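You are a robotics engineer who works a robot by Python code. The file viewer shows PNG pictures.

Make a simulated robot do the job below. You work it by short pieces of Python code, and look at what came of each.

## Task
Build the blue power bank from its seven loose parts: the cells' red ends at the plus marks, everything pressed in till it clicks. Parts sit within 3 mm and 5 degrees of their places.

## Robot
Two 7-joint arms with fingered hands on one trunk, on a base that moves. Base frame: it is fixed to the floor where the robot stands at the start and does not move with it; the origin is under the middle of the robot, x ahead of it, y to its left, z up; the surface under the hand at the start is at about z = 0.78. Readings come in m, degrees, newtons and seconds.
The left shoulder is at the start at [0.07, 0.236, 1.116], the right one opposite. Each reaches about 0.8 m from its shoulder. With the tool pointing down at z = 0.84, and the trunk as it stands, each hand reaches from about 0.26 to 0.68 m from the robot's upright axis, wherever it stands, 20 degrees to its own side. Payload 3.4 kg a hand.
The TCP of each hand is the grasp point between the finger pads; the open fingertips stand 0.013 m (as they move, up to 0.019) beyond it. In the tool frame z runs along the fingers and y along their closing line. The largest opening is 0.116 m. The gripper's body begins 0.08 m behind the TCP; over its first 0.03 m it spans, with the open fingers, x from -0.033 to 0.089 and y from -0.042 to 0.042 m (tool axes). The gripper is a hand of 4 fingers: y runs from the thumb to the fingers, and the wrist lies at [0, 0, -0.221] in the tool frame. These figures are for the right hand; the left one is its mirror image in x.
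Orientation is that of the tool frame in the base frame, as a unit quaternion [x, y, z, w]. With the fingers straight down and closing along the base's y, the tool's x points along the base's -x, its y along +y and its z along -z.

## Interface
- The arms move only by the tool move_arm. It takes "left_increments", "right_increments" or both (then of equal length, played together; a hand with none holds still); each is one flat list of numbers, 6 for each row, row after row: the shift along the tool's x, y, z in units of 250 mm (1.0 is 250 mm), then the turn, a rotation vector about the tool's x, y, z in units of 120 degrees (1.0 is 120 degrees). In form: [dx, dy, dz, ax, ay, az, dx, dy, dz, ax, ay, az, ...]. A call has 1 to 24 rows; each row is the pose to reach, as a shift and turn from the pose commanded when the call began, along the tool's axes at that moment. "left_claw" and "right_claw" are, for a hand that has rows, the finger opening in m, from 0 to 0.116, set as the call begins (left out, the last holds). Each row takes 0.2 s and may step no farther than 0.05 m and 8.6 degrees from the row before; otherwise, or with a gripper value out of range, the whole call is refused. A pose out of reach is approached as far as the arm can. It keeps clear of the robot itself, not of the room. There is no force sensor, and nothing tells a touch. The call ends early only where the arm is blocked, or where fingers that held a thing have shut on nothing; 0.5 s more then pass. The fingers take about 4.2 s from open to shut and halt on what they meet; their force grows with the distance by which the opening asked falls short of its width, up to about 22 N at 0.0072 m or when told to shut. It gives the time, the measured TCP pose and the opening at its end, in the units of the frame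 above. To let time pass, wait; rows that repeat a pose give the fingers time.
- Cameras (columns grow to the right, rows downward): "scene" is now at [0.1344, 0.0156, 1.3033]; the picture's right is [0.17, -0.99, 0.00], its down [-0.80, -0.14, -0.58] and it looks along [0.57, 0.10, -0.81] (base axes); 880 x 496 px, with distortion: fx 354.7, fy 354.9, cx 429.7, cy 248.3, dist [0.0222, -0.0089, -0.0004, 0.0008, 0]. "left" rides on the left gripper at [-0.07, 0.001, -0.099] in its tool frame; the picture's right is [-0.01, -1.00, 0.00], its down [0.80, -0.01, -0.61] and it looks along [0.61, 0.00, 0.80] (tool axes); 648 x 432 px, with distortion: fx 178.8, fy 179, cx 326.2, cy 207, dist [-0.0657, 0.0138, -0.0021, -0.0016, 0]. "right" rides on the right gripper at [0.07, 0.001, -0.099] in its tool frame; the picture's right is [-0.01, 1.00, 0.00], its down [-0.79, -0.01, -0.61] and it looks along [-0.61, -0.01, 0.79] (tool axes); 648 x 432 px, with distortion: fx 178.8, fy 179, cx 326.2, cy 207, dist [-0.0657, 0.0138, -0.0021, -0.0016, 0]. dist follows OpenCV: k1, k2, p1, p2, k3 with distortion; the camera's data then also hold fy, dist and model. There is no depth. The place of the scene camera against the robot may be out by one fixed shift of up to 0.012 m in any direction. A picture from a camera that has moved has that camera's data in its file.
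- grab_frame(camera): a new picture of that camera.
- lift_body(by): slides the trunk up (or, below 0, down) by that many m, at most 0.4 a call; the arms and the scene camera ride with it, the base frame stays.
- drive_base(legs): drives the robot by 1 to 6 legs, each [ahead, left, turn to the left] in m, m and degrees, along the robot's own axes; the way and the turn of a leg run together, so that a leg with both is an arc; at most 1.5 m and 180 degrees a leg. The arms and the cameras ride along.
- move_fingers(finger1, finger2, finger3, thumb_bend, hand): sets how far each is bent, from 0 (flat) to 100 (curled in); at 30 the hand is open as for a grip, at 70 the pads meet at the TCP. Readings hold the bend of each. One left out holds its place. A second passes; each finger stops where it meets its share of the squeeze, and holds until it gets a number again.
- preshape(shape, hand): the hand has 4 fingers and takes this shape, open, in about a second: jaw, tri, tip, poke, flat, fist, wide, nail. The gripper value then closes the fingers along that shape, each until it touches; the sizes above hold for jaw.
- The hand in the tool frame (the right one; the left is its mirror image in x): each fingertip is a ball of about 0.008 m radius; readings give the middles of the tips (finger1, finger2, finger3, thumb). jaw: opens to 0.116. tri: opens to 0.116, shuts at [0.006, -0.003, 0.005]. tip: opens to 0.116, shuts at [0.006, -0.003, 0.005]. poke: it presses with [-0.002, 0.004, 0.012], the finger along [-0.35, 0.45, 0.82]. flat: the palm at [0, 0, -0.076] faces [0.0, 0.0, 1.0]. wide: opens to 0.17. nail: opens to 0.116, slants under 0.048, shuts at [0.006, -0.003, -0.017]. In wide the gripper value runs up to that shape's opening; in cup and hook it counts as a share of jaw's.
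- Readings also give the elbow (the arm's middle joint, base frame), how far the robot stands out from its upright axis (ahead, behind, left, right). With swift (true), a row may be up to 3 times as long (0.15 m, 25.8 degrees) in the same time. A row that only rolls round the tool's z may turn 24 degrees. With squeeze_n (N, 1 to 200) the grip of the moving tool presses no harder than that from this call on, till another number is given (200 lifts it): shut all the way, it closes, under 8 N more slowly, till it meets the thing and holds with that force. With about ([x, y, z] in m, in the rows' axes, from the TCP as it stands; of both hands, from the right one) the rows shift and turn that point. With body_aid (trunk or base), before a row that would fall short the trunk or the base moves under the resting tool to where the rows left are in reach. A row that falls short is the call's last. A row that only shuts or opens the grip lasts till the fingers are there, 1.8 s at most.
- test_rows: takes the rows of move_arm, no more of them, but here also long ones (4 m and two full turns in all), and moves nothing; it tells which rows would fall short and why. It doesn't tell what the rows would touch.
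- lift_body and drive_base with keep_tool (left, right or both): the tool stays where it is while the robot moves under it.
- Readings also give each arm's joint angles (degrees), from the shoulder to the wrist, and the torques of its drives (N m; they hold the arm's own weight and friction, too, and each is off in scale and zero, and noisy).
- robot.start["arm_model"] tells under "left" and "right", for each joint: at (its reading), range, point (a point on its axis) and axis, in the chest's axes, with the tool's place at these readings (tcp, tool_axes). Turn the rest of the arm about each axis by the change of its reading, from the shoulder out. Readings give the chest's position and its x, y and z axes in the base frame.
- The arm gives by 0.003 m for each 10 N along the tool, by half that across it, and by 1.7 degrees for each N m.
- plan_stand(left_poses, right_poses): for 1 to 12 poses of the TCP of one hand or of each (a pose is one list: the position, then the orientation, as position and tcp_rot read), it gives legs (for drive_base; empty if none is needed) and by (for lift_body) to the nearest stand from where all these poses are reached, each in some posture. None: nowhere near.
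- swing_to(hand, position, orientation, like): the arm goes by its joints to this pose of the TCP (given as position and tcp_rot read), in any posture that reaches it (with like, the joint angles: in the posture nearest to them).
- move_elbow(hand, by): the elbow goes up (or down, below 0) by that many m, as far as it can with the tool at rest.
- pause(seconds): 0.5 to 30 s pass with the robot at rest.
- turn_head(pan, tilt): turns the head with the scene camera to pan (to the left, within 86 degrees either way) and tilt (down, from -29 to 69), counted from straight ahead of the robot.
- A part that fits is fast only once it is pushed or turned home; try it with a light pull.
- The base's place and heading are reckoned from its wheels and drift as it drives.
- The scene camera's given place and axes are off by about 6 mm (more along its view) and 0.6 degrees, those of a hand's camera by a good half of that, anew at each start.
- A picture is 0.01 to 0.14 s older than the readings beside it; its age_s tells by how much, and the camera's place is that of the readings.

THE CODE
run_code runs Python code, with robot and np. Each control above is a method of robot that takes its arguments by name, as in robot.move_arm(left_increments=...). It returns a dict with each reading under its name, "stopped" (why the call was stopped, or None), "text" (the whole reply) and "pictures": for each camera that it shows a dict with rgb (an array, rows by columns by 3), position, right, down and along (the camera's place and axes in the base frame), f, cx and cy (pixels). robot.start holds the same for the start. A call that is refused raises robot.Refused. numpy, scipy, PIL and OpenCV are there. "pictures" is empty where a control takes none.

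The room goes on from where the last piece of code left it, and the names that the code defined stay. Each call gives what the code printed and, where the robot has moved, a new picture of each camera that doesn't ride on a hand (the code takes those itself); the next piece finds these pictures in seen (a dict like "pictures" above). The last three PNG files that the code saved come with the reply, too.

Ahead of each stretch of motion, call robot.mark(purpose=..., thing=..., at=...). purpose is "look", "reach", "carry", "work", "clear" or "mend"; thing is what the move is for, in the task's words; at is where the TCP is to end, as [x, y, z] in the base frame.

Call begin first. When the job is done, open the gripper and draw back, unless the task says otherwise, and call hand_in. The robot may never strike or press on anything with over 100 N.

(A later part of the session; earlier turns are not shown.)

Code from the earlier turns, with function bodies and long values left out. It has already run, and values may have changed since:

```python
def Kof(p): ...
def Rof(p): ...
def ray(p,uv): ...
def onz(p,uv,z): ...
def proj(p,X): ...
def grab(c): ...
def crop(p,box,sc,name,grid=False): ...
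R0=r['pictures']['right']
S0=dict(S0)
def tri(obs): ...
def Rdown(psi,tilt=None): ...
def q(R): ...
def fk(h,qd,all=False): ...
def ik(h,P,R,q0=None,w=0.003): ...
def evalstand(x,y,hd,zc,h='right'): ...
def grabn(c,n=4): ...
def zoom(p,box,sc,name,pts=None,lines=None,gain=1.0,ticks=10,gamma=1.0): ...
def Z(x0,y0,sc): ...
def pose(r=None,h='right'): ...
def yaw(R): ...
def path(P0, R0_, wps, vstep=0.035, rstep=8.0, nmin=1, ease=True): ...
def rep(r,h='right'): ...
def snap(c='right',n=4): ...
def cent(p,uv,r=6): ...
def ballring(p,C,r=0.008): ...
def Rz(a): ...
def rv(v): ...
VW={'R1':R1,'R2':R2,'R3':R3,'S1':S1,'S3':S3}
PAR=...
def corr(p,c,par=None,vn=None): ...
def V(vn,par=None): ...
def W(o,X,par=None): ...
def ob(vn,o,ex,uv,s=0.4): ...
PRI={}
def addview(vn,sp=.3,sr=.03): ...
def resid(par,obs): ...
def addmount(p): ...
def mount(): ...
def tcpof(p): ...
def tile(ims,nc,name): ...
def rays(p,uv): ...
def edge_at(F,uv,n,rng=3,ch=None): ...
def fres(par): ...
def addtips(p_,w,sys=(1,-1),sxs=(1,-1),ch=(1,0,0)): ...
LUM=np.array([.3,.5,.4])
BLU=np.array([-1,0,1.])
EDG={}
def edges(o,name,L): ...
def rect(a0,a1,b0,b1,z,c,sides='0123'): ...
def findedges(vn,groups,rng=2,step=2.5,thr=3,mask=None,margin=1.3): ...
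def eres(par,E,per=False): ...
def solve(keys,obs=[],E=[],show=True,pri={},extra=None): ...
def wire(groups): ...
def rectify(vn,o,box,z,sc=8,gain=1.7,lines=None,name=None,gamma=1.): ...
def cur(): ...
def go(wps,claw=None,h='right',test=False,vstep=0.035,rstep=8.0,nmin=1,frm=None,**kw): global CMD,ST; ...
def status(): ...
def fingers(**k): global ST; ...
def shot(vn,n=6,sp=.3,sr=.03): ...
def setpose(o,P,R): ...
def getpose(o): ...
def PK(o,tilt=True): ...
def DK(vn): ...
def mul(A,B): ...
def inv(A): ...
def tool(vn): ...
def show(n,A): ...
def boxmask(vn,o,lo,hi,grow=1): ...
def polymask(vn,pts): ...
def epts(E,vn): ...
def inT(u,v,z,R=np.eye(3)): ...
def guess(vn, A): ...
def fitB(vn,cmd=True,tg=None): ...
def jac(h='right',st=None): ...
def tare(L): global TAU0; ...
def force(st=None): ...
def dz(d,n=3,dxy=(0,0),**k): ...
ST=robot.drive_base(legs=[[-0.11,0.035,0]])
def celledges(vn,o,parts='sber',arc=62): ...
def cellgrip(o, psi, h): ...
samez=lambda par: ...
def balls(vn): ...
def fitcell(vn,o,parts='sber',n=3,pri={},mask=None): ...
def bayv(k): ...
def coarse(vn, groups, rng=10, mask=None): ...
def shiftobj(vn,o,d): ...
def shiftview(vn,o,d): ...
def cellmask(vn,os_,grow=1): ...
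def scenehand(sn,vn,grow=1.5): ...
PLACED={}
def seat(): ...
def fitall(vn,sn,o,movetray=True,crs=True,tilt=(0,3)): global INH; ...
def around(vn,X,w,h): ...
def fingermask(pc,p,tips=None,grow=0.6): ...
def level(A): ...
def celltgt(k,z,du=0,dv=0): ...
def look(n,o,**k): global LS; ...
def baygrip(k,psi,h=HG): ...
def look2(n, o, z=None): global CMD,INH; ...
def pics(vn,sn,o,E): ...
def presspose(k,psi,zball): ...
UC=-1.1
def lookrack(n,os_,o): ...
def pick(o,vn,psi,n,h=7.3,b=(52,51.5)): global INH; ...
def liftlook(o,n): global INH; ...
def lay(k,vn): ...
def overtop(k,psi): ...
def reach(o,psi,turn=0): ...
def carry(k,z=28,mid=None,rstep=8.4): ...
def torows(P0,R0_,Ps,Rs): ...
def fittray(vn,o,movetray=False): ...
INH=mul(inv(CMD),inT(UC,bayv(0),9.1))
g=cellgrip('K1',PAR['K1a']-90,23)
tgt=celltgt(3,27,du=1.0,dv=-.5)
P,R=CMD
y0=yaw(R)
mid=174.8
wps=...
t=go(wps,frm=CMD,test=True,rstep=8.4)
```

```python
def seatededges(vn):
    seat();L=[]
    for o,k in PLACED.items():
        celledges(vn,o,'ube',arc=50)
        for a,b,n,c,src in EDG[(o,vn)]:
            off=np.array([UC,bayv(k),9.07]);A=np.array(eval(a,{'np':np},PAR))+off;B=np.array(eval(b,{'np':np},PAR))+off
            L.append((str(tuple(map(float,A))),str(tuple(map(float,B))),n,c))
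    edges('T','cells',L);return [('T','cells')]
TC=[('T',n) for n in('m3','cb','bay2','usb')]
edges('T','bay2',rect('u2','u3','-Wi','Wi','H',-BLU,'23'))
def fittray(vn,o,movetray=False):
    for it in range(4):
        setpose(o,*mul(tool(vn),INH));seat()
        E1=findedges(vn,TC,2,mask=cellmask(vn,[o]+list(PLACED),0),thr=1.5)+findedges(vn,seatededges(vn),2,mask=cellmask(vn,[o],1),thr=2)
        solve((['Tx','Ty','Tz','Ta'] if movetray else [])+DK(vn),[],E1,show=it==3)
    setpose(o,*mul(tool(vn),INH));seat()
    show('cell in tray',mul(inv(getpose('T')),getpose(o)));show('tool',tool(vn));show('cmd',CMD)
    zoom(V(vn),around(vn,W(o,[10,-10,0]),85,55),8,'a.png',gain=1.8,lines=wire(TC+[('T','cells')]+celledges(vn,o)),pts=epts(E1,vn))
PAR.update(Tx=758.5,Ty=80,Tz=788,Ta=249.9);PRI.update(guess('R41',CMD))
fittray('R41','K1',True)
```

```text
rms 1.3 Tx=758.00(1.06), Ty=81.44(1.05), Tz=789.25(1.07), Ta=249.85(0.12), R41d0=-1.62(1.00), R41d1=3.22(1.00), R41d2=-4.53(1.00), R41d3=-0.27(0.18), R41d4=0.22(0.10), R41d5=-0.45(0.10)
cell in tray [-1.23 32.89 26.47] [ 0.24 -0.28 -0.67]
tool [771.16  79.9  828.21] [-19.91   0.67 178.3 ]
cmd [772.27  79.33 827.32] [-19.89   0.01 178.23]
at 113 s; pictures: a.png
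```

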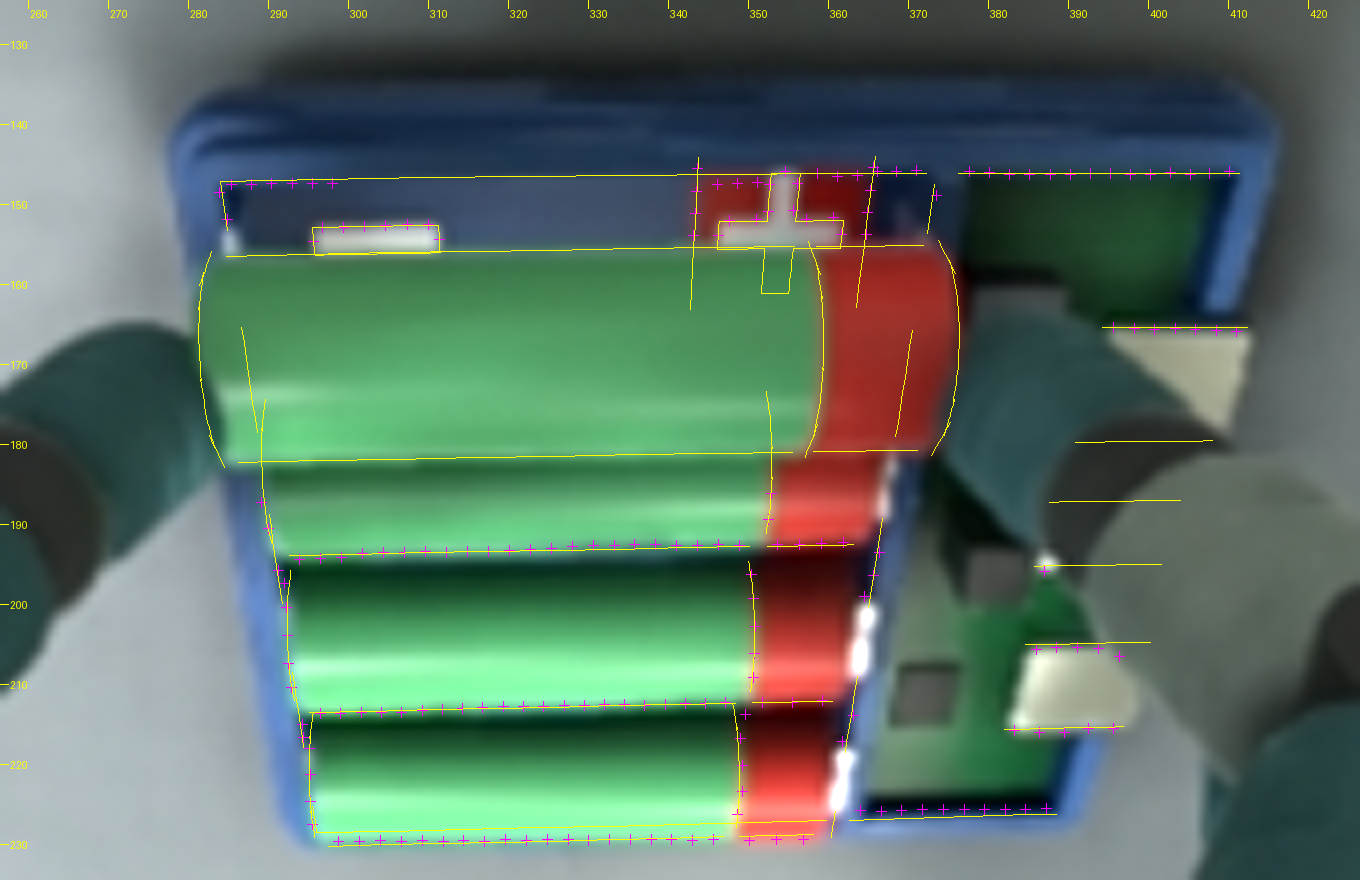

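```python
INH=(INH[0],INH[1]@rv([.6,0,0]))
lay(3,'R41');overtop(3,PAR['Ta']-90)
shot('R42');PRI.update(guess('R42',CMD));shot('S42')
INH=mul(inv(CMD),inT(UC,bayv(3),15))
fittray('R42','K1',True)
setpose('K1',*inT(UC,bayv(3),15));E=fitcell('R42','K1',pri={'K1r1':(0,2)});show('cell in tray',mul(inv(getpose('T')),getpose('K1')));show('in tool',mul(inv(tool('R42')),getpose('K1')))
zoom(V('S42'),(565,185,660,270),9,'b.png',gain=1.7)
```

```text
t 115.1 P [769.8  79.2 812.6] yaw 159.60 err mm [-1.7 -0.4 -3.3] deg [-0.17  0.6   0.27] w 0.0609 bend [48.0, 22.0, 22.0, 50.0] 
  q [75.8, 24.5, -76.0, 46.5, -106.0, 87.7, -49.0] tau [14.35, -0.89, 4.47, 2.08, 0.06, -0.04, 0.22]
force on hand [-4.2 -1.8  4. ] fz only 1.2 dtau [-0.78 -1.23 -0.25  0.17  0.15 -0.13  0.01]
t 116.2 None fingers 0.073 [44.0, 22.0, 22.0, 47.0] [[0.019, 0.0459, 0.0051], [-0.0188, 0.0737, 0.0011], [-0.0188, -0.0736, 0.0023], [0.0195, -0.0409, 0.0051]]
t 117.2 P [771.1  76.  825.1] yaw 159.65 err mm [-0.8 -1.5 -3.7] deg [-0.12  0.45  0.2 ] w 0.0724 bend [44.0, 22.0, 22.0, 47.0] 
  q [76.2, 27.0, -75.1, 50.0, -105.1, 88.2, -48.3] tau [15.55, -0.41, 4.94, 1.7, -0.06, -0.06, 0.18]
t 118.1 None fingers 0.04 [56.0, 22.0, 22.0, 57.0] [[0.019, 0.0279, 0.0056], [-0.0188, 0.0737, 0.0011], [-0.0188, -0.0736, 0.0023], [0.019, -0.0274, 0.0048]]
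rms 1.03 Tx=759.26(1.02), Ty=81.73(1.04), Tz=788.75(1.03), Ta=249.14(0.12), R42d0=-1.69(1.00), R42d1=1.16(1.00), R42d2=-3.08(1.00), R42d3=-0.50(0.10), R42d4=-0.00(0.10), R42d5=-0.23(0.10)
cell in tray [-0.87 32.14 15.55] [ 0.71  0.03 -0.05]
tool [771.78  77.61 828.82] [ -20.15    0.05 -179.97]
cmd [771.85  77.53 828.75] [-20.15   0.   180.  ]
rms 0.67 K1x=790.75(0.12), K1y=70.86(0.08), K1z=805.31(0.30), K1a=-109.29(0.37), K1r1=-2.20(0.92)
cell in tray [-1.06 33.3  16.56] [ 1.58 -2.2   0.  ]
in tool [20.16 -0.18 23.49] [  89.14    2.23 -179.95]
at 118 s; pictures: scene, a.png, b.png
```

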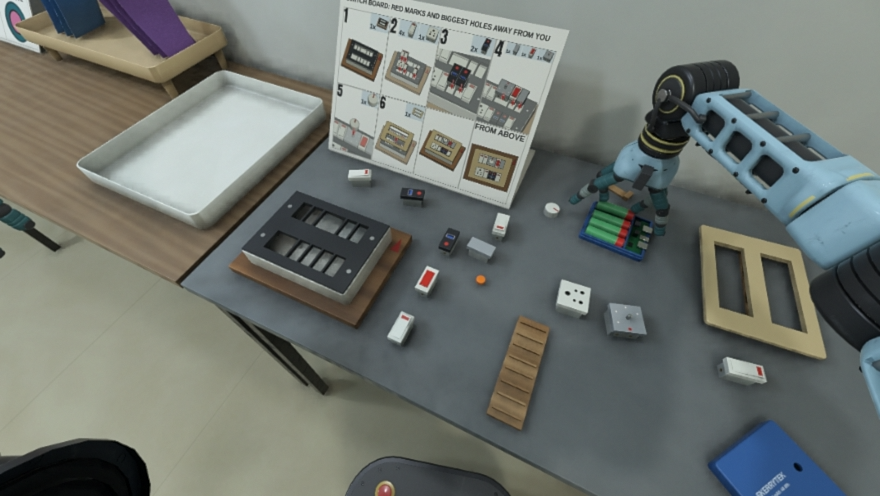

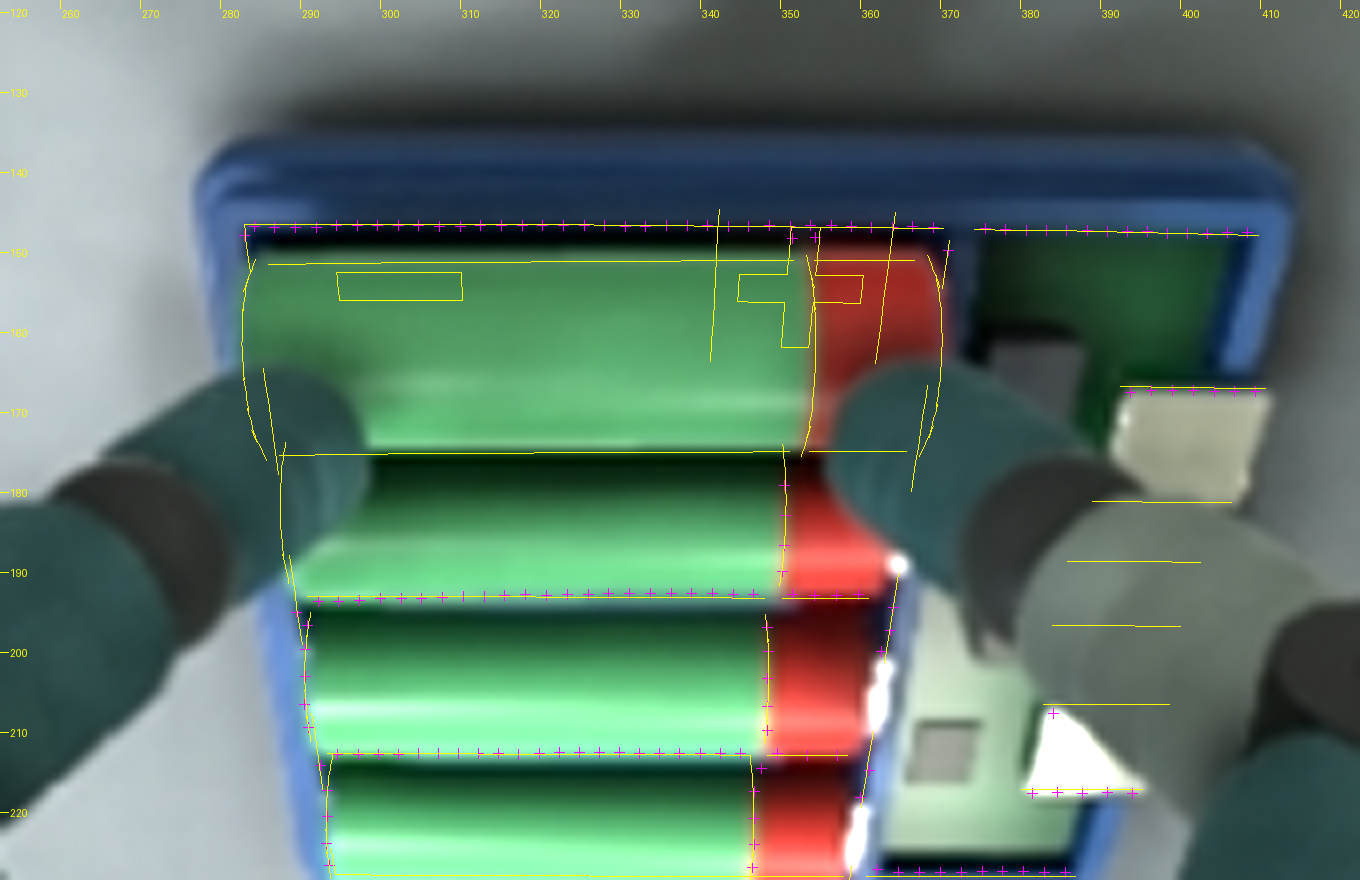

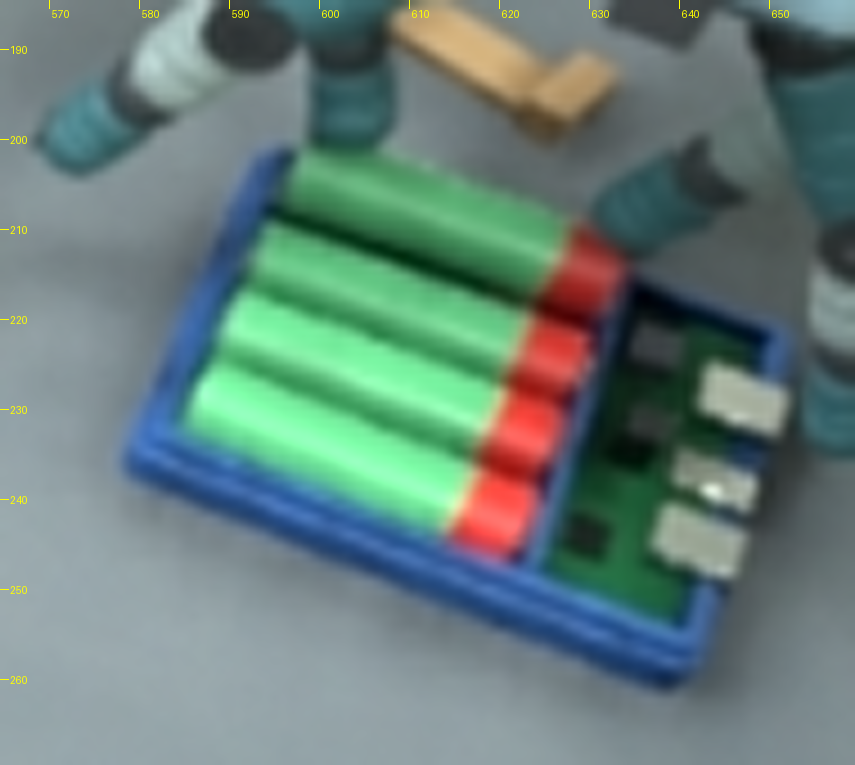

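```python
tare(['R41','R42'])
P,R=CMD;dx=R[:,0]*.0012
go([(P+dx+[0,0,-.003],R),(P+dx+[0,0,-.0205],R)],frm=CMD,vstep=.0028);force();print(ST['right_fingertips'])
robot.mark(purpose='clear',thing='cell',at=[float(x) for x in CMD[0]+[-.025,0,.06]])
P,R=CMD
go([(P+[0,0,.03],R),(P+[-.03,0,.06],Rdown(152))],frm=CMD,vstep=.018)
shot('R43');PRI.update(guess('R43',CMD));shot('S43')
PLACED['K1']=3
TC=[('T',n) for n in('cb','bay2','usb')]
def fittray2(vn,mask=None,movetray=True,crs=0,extra=[]):
    z=np.zeros(VW[vn]['F'].shape[:2],np.uint8) if mask is None else mask
    if crs: shiftobj(vn,'T',coarse(vn,TC+seatededges(vn)+extra,crs,mask))
    for it in range(4):
        seat();E1=findedges(vn,TC,2,mask=cellmask(vn,list(PLACED),0)|z,thr=1.5)+findedges(vn,seatededges(vn)+extra,2,mask=z,thr=2)
        solve((['Tx','Ty','Tz','Ta'] if movetray else [])+DK(vn),[],E1,show=it==3)
    seat();return E1
E=fittray2('R43',crs=5)
zoom(V('R43'),around('R43',W('T',[15,0,10]),80,60),8,'a.png',gain=1.5,lines=wire(TC+[('T','cells')]),pts=epts(E,'R43'))
zoom(V('R43'),around('R43',W('T',[15,0,10]),80,60),8,'c.png',gain=1.5)
zoom(V('S43'),(565,185,660,270),9,'b.png',gain=1.7)
for o in PLACED:
    E=fitcell('R43',o,pri={o+'r1':(0,2)});show(o,mul(inv(getpose('T')),getpose(o)))
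```

```text
t 120.5 P [772.3  76.3 814.7] yaw 159.53 err mm [-0.6 -0.8  6.4] deg [-0.24  1.48  0.31] w 0.0389 bend [57.0, 22.0, 22.0, 57.0] 
  q [75.4, 25.9, -75.6, 48.0, -106.0, 86.1, -49.0] tau [3.82, -1.63, 0.38, 1.29, 0.84, -0.43, 0.18]
force on hand [ 2.8 -2.8 19.3] fz only 19.7 dtau [-11.33  -1.78  -4.44  -0.54   0.91  -0.48  -0.03]
[[0.0186, 0.0278, 0.0056], [-0.0188, 0.0737, 0.0011], [-0.0188, -0.0736, 0.0023], [0.0177, -0.0269, 0.005]]
t 122.4 P [740.2  77.3 864.2] yaw 151.54 err mm [-2.7  0.2 -4. ] deg [0.09 0.26 0.46] w 0.0392 bend [57.0, 22.0, 22.0, 56.0] 
  q [77.3, 35.3, -73.4, 66.2, -103.4, 93.7, -33.0] tau [14.17, 0.21, 5.62, 1.81, -0.15, -0.04, 0.19]
rms 0.73 Tx=760.51(1.05), Ty=81.88(1.06), Tz=788.42(1.02), Ta=249.43(0.13), R43d0=-1.95(1.00), R43d1=-0.14(1.00), R43d2=-4.71(1.00), R43d3=-0.25(0.09), R43d4=0.26(0.12), R43d5=-0.37(0.11)
rms 1.06 K2x=749.58(0.28), K2y=87.15(0.27), K2z=796.19(0.82), K2a=-110.52(0.66), K2r1=1.31(1.47)
K2 [ -1.1  -12.09   7.77] [0.05 1.31 0.  ]
rms 0.43 K3x=771.42(0.13), K3y=78.56(0.19), K3z=798.80(0.62), K3a=-109.40(0.34), K3r1=-1.36(1.08)
K3 [-0.73 11.38 10.38] [ 1.17 -1.36 -0.  ]
rms 1.42 K4x=720.80(1.00), K4y=96.70(0.53), K4z=782.71(1.84), K4a=-109.43(1.56), K4r1=-3.00(2.76)
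K4 [  0.08 -42.39  -5.71] [ 1.14 -3.    0.  ]
rms 0.37 K1x=792.16(0.06), K1y=70.95(0.11), K1z=798.18(0.47), K1a=-109.53(0.18), K1r1=-1.53(0.80)
K1 [-0.88 33.48  9.77] [ 1.04 -1.53 -0.  ]
at 122 s; pictures: scene, a.png, c.png, b.png
```

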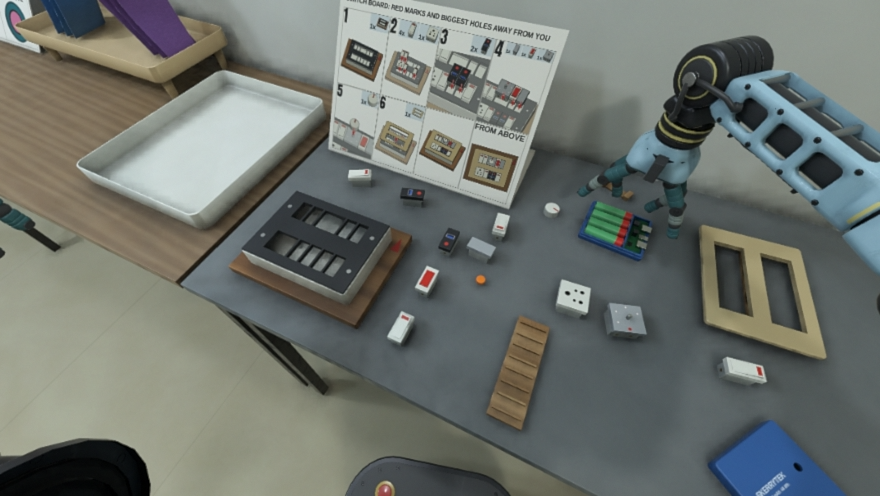

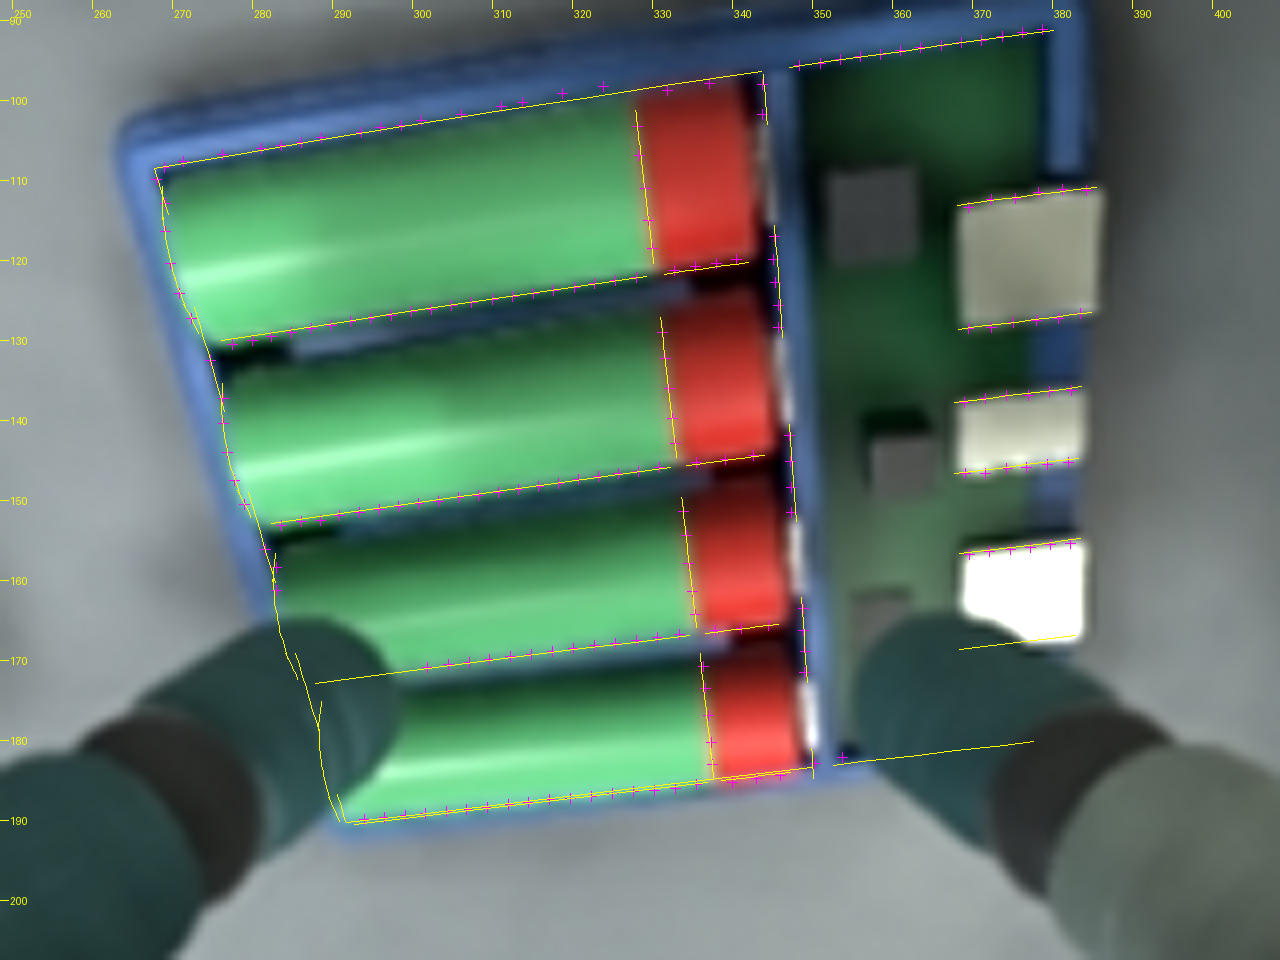

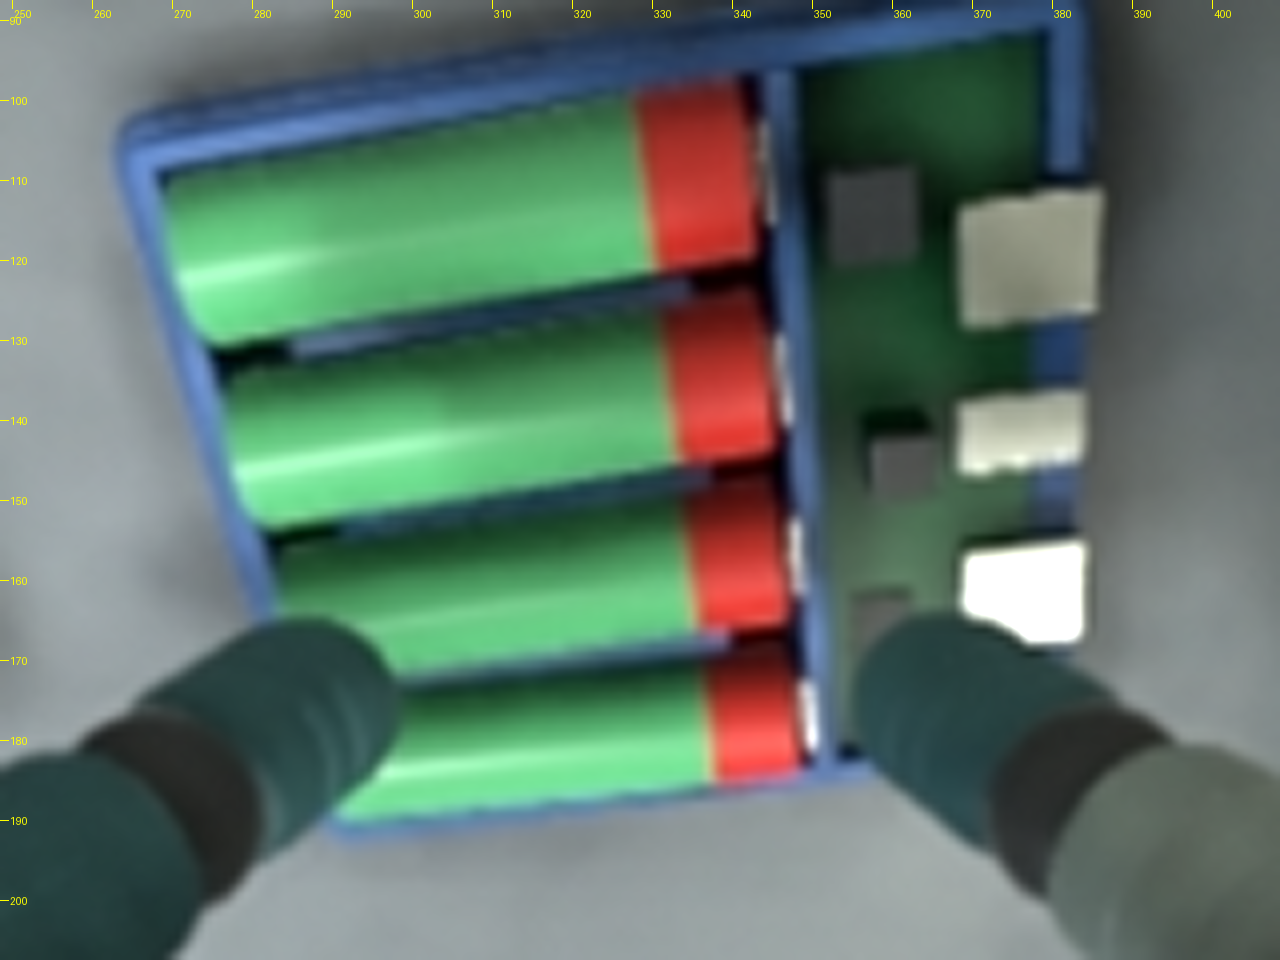

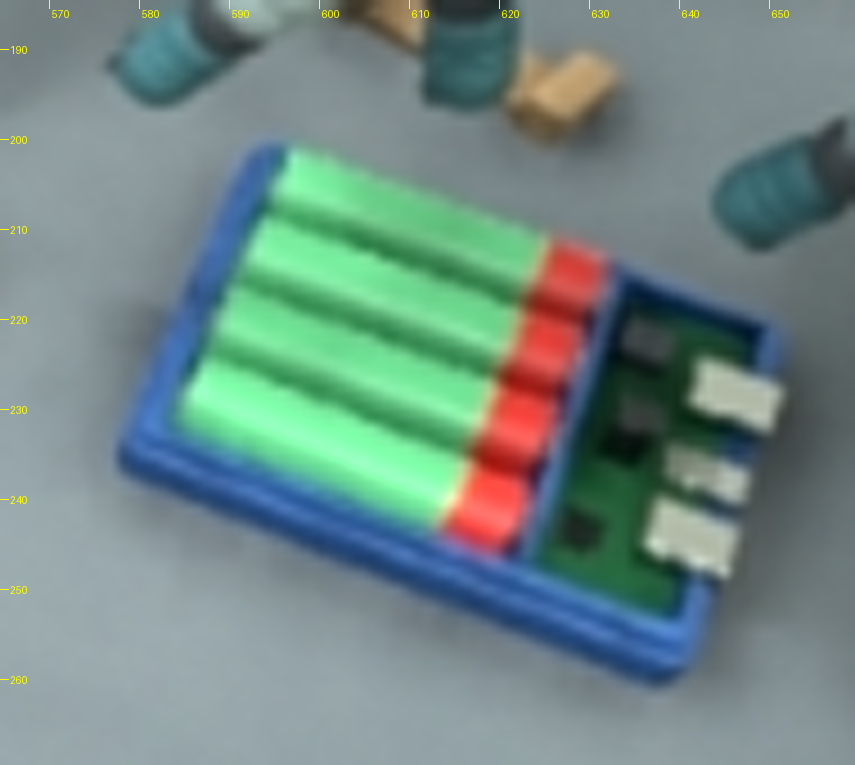

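```python
seat()
VW['S0']=S0;VW['R0']=R0;addview('S0',.5,.05);addview('R0',.7,.1)
PAR.update(Ll=55,Lw=48.7,Lh=17,Lu=30.5,Lr=4.7)
setpose('L',np.array([.383,-.056,.797]),Rz(-52))
edges('L','top',[('(-Ll,-Lw+6,0)','(-Ll,Lw-6,0)',(-1,0,0),BLU),('(Ll,-Lw+6,0)','(Ll,Lw-6,0)',(1,0,0),BLU),('(-Ll+6,-Lw,0)','(Ll-6,-Lw,0)',(0,-1,0),BLU),('(-Ll+6,Lw,0)','(Ll-6,Lw,0)',(0,1,0),BLU)])
def circ(cx,cy,z,r,c,n=8,a0=0,a1=360):
    L=[]
    for a in np.radians(np.linspace(a0,a1,n,endpoint=False)+(a1-a0)/n/2):
        h=.42;L.append(tuple(f'({cx}+{r}*{np.cos(a)-s*h*np.sin(a):.5f},{cy}+{r}*{np.sin(a)+s*h*np.cos(a):.5f},{z})' for s in(-1,1))+((np.cos(a),np.sin(a),0),c))
    return L
edges('L','hole',circ('Lu',0,0,'Lr',-LUM))
LG=[('L','top'),('L','hole')]
shiftobj('R0','L',coarse('R0',LG,6)) if 'st' in R0 else None
R0['st']={k:v for k,v in robot.start.items() if k!='pictures'}
shiftobj('R0','L',coarse('R0',LG,6));addview('S0',4,.1)
shiftview('S0','L',coarse('S0',LG,6))
for it in range(3):
    E=findedges('R0',LG,2)+findedges('S0',LG,2);solve(['Lx','Ly','La','Ll','Lw','Lu','Lr']+DK('S0'),[],E,show=it==2)
tile([zoom(V('R0'),around('R0',W('L',[0,0,0]),52,52),6,None,gain=1.5,lines=wire(LG)),zoom(V('S0'),around('S0',W('L',[0,0,0]),52,52),6,None,gain=1.8,lines=wire(LG))],2,'a.png')
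zoom(V('S15'),(695,410,860,496),8,'b.png',gain=2,lines=wire(LG))
def lidgrip(z): return W('L',[0,0,z]),Rdown(PAR['La']+180)
PAR['Lz']+=4
g=lidgrip(30);P,R=CMD
wps=[(P*.5+g[0]*.5+[0,0,.022],Rdown(138)),(g[0]+[.04,.012,.022],g[1]),g]
go(wps,frm=CMD,test=True);go(wps+[lidgrip(0)],frm=CMD,test=True);
```

```text
rms 0.42 Lx=380.25(0.13), Ly=-58.40(0.13), La=-53.48(0.15), Ll=55.34(0.12), Lw=48.17(0.11), Lu=33.30(50.00), Lr=3.71(50.00), S0d0=4.33(1.12), S0d1=3.64(1.03), S0d2=6.80(1.37), S0d3=-0.01(0.10), S0d4=-0.08(0.11), S0d5=0.01(0.09)
13 rows: right hand would fall short: row 12, 13 (row 12: joint 4 at its end (1 is at the shoulder); short by 0.011 m and 0.0 degrees; the last pose is in reach with the trunk moved by 0.05 m; with body_aid the robot looks for a place from which the rows are in reach)
right fingertips at the last pose, as now bent (base frame): [[0.37, -0.086, 0.819], [0.311, -0.082, 0.822], [0.429, 0.005, 0.821], [0.413, -0.053, 0.819]]
14 rows: right hand would fall short: row 12, 13 (row 12: joint 4 at its end (1 is at the shoulder); short by 0.017 m and 0.0 degrees; another posture of the arm reaches the last pose; with body_aid the robot looks for a place from which the rows are in reach)
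right fingertips at the last pose, as now bent (base frame): [[0.371, -0.086, 0.789], [0.311, -0.082, 0.792], [0.43, 0.005, 0.791], [0.413, -0.053, 0.789]]
at 122 s; pictures: scene, a.png, b.png
```

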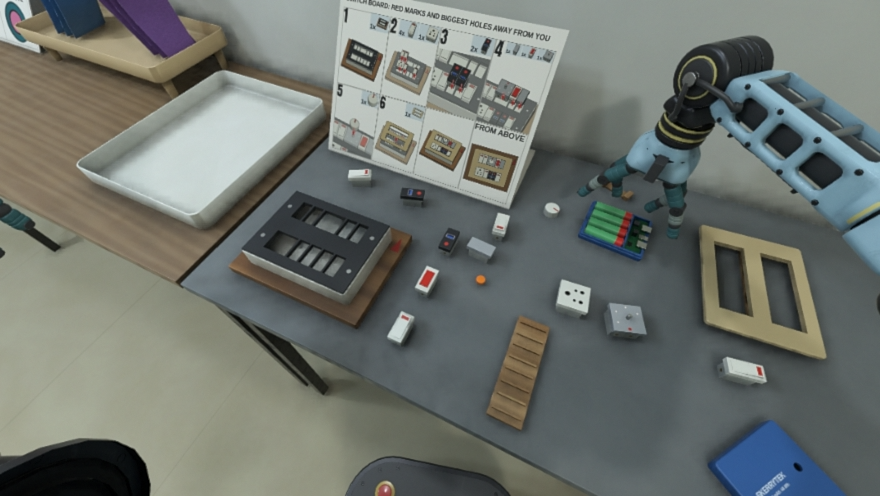

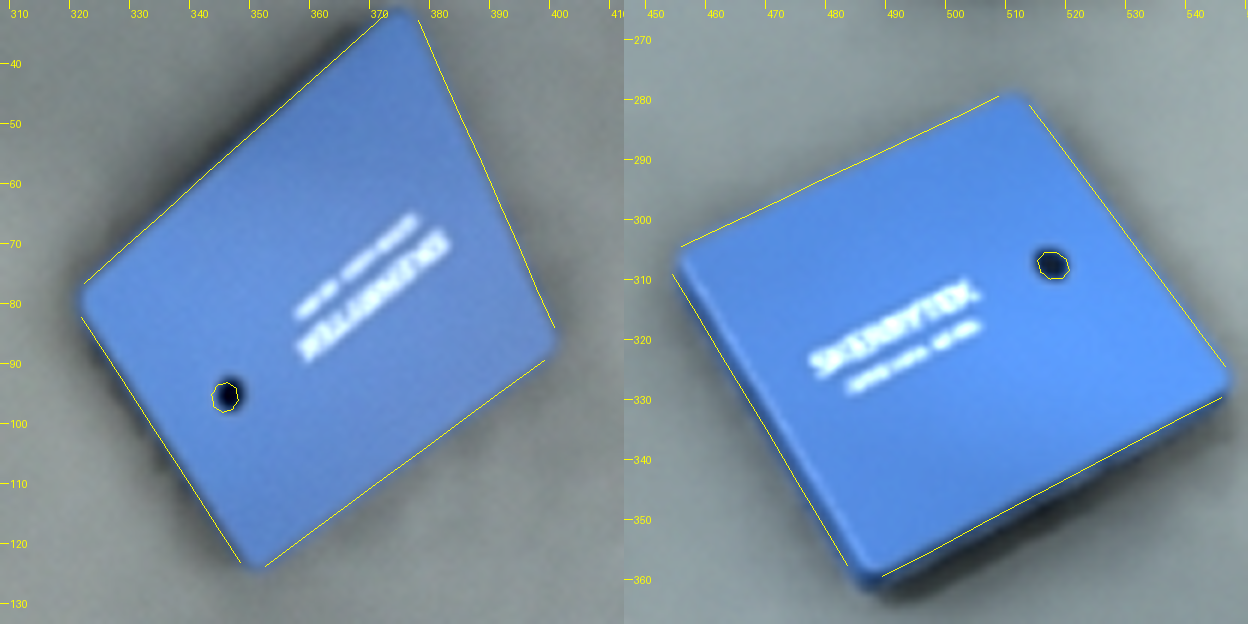

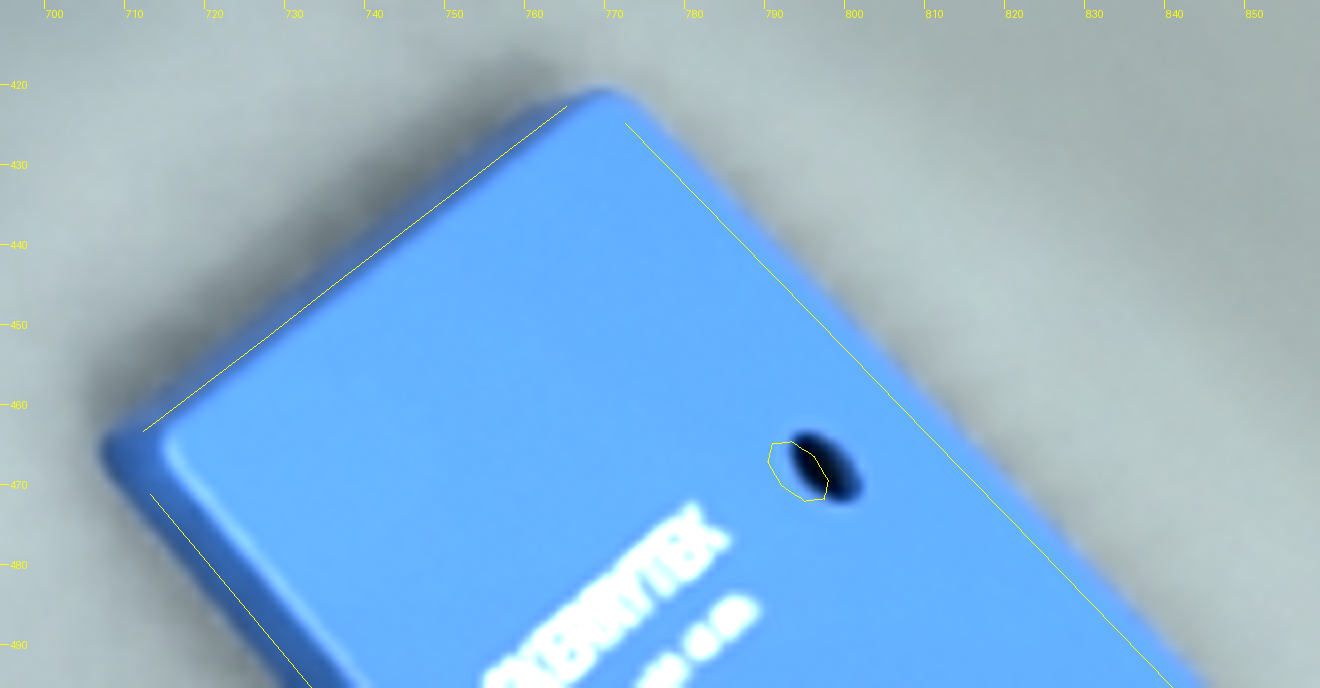

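```python
PAR.update(Lx=381.5,Ly=-60.5,Lz=801,Lu=31,Lr=4.3)
g=lidgrip(34);P,R=CMD
t=go([(P*.5+g[0]*.5+[0,0,-.02],Rdown(138)),(g[0]+[.04,.012,.022-.06],g[1]),(g[0]-[0,0,.06],g[1])],frm=CMD,test=True);assert 'every row' in t['text']
robot.mark(purpose='reach',thing='lid of the power bank',at=[float(x) for x in lidgrip(0)[0]])
c0=cur()[0];ST=robot.lift_body(by=0.06);print(ST['chest position'],cur()[0]-c0)
P,R=cur();PAR['Lz']=798;g=lidgrip(34)
wps=[(P*.5+g[0]*.5+[0,0,.012],Rdown(138)),(g[0]+[.04,.012,.022],g[1]),g]
t=go(wps,test=True);assert 'every row' in t['text']
go(wps,claw=0.116);print(ST['right_shape'],ST['right_fingertips'],ST['right_elbow'])
shot('R44');PRI.update(guess('R44',CMD));shot('S44')
zoom(V('R44'),(200,70,450,270),5,'a.png',gain=1.5,lines=wire(LG))
```

```text
13 rows: every row is in reach
right fingertips at the last pose, as now bent (base frame): [[0.372, -0.088, 0.763], [0.312, -0.084, 0.766], [0.431, 0.002, 0.766], [0.415, -0.055, 0.763]]
[0.1605, 0.3316, 1.1741] [ 0.001  -0.0007  0.0579]
13 rows: every row is in reach
right fingertips at the last pose, as now bent (base frame): [[0.374, -0.088, 0.828], [0.314, -0.085, 0.831], [0.432, 0.002, 0.831], [0.417, -0.055, 0.829]]
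t 127.5 P [379.4 -59.4 833.4] yaw 126.78 err mm [-2.1  1.1  1.4] deg [ 0.01  0.14 -0.25] w 0.1162 bend [30.0, 30.0, 30.0, 28.0] 
  q [49.4, 114.6, -87.8, 140.9, -108.8, 55.7, -4.5] tau [2.17, 4.52, 4.39, 1.67, -0.14, 0.08, 0.23]
tip [[0.0191, 0.0659, 0.0056], [-0.0192, 0.0659, 0.0041], [-0.019, -0.0666, 0.0048], [0.0179, -0.0661, 0.0049]] [0.1575, -0.1671, 1.2331]
at 127 s; pictures: scene, a.png
```

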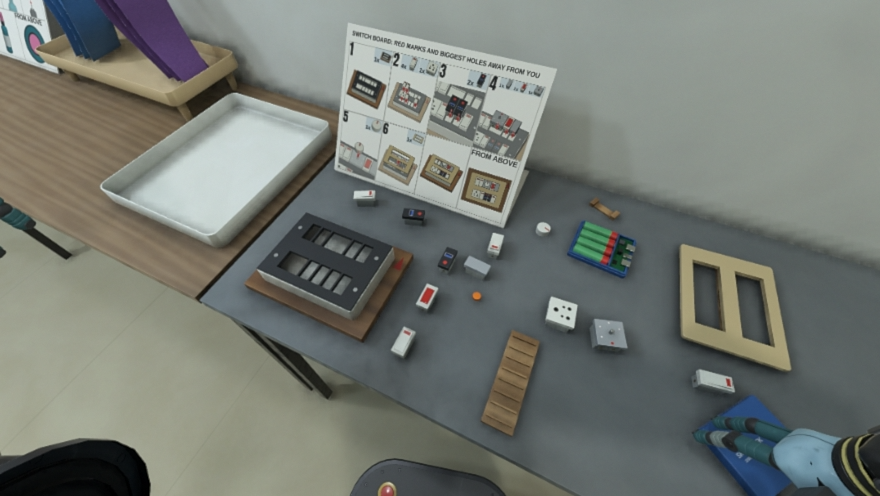

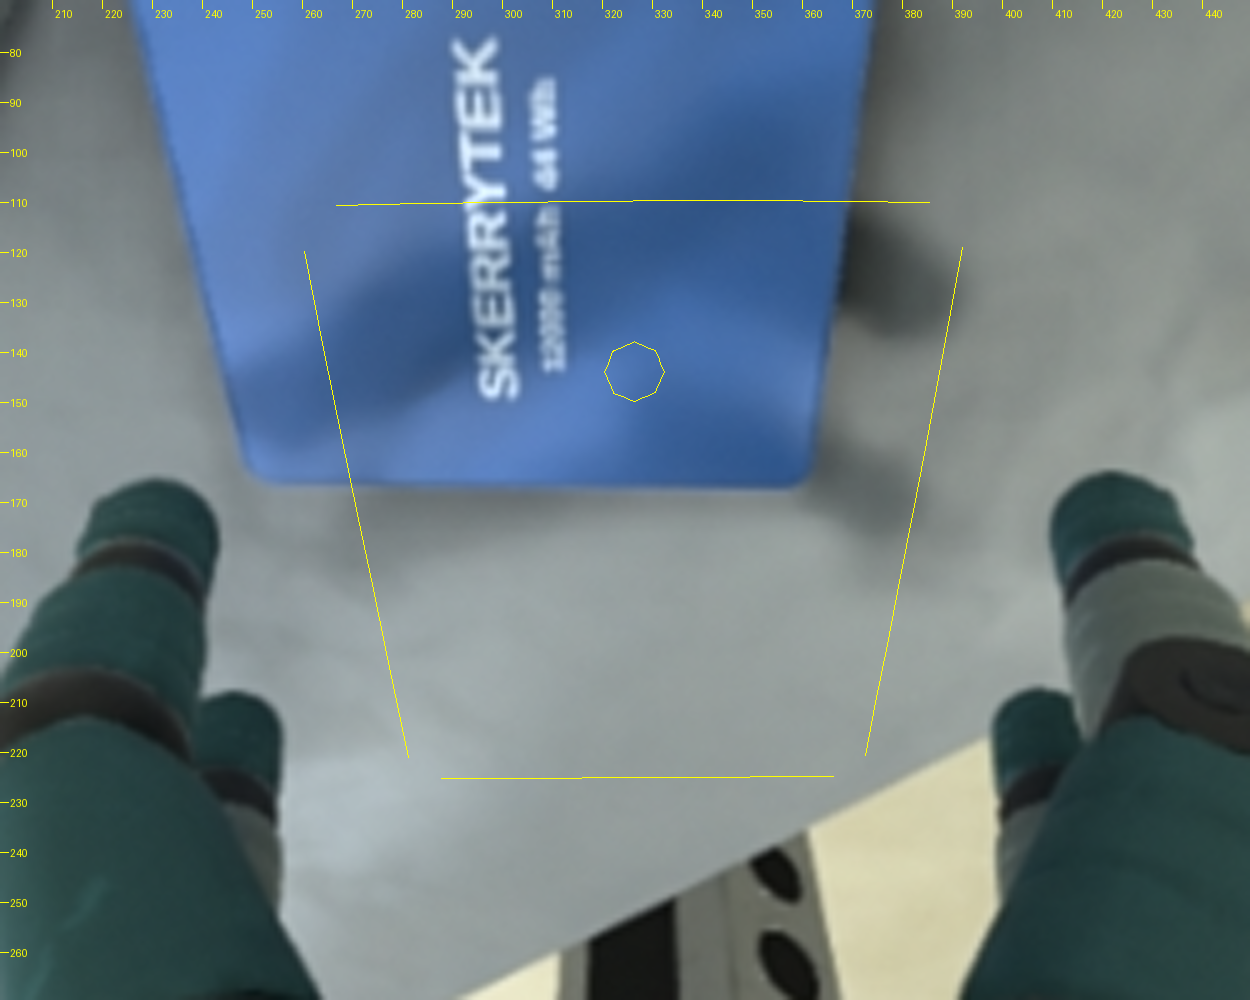

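```python
print([PAR[k] for k in DK('R44')],[PAR[k] for k in PK('L')]);show('tool',tool('R44'));print(VW['R44']['position'],VW['R44']['age_s'])
P,R=tool('R44')
zoom(V('S44'),(660,360,880,496),6,'b.png',gain=1.6,lines=wire(LG)+[(ballring(V('S44'),P+R@np.array(t)),'cyan') for t in ST['right_fingertips']])
zoom(V('R44'),(0,0,648,432),2,'a.png',ticks=50,lines=wire(LG))
zoom(grab('right'),(0,0,648,432),2,'c.png',ticks=50)
```

```text
[np.float64(-0.7335874358200963), np.float64(-2.89261399848142), np.float64(-0.22723288948878503), np.float64(-0.14129702031158495), np.float64(-0.14163901443529597), np.float64(0.20978453994510732)] [381.5, -60.5, 798, -53.47582790916873, np.float64(0.0), np.float64(0.0)]
tool [381.5 -60.5 832. ] [-53.48   0.   180.  ]
[ 0.4227 -0.1149  0.9325] 0.027
at 127 s; pictures: b.png, a.png, c.png
```

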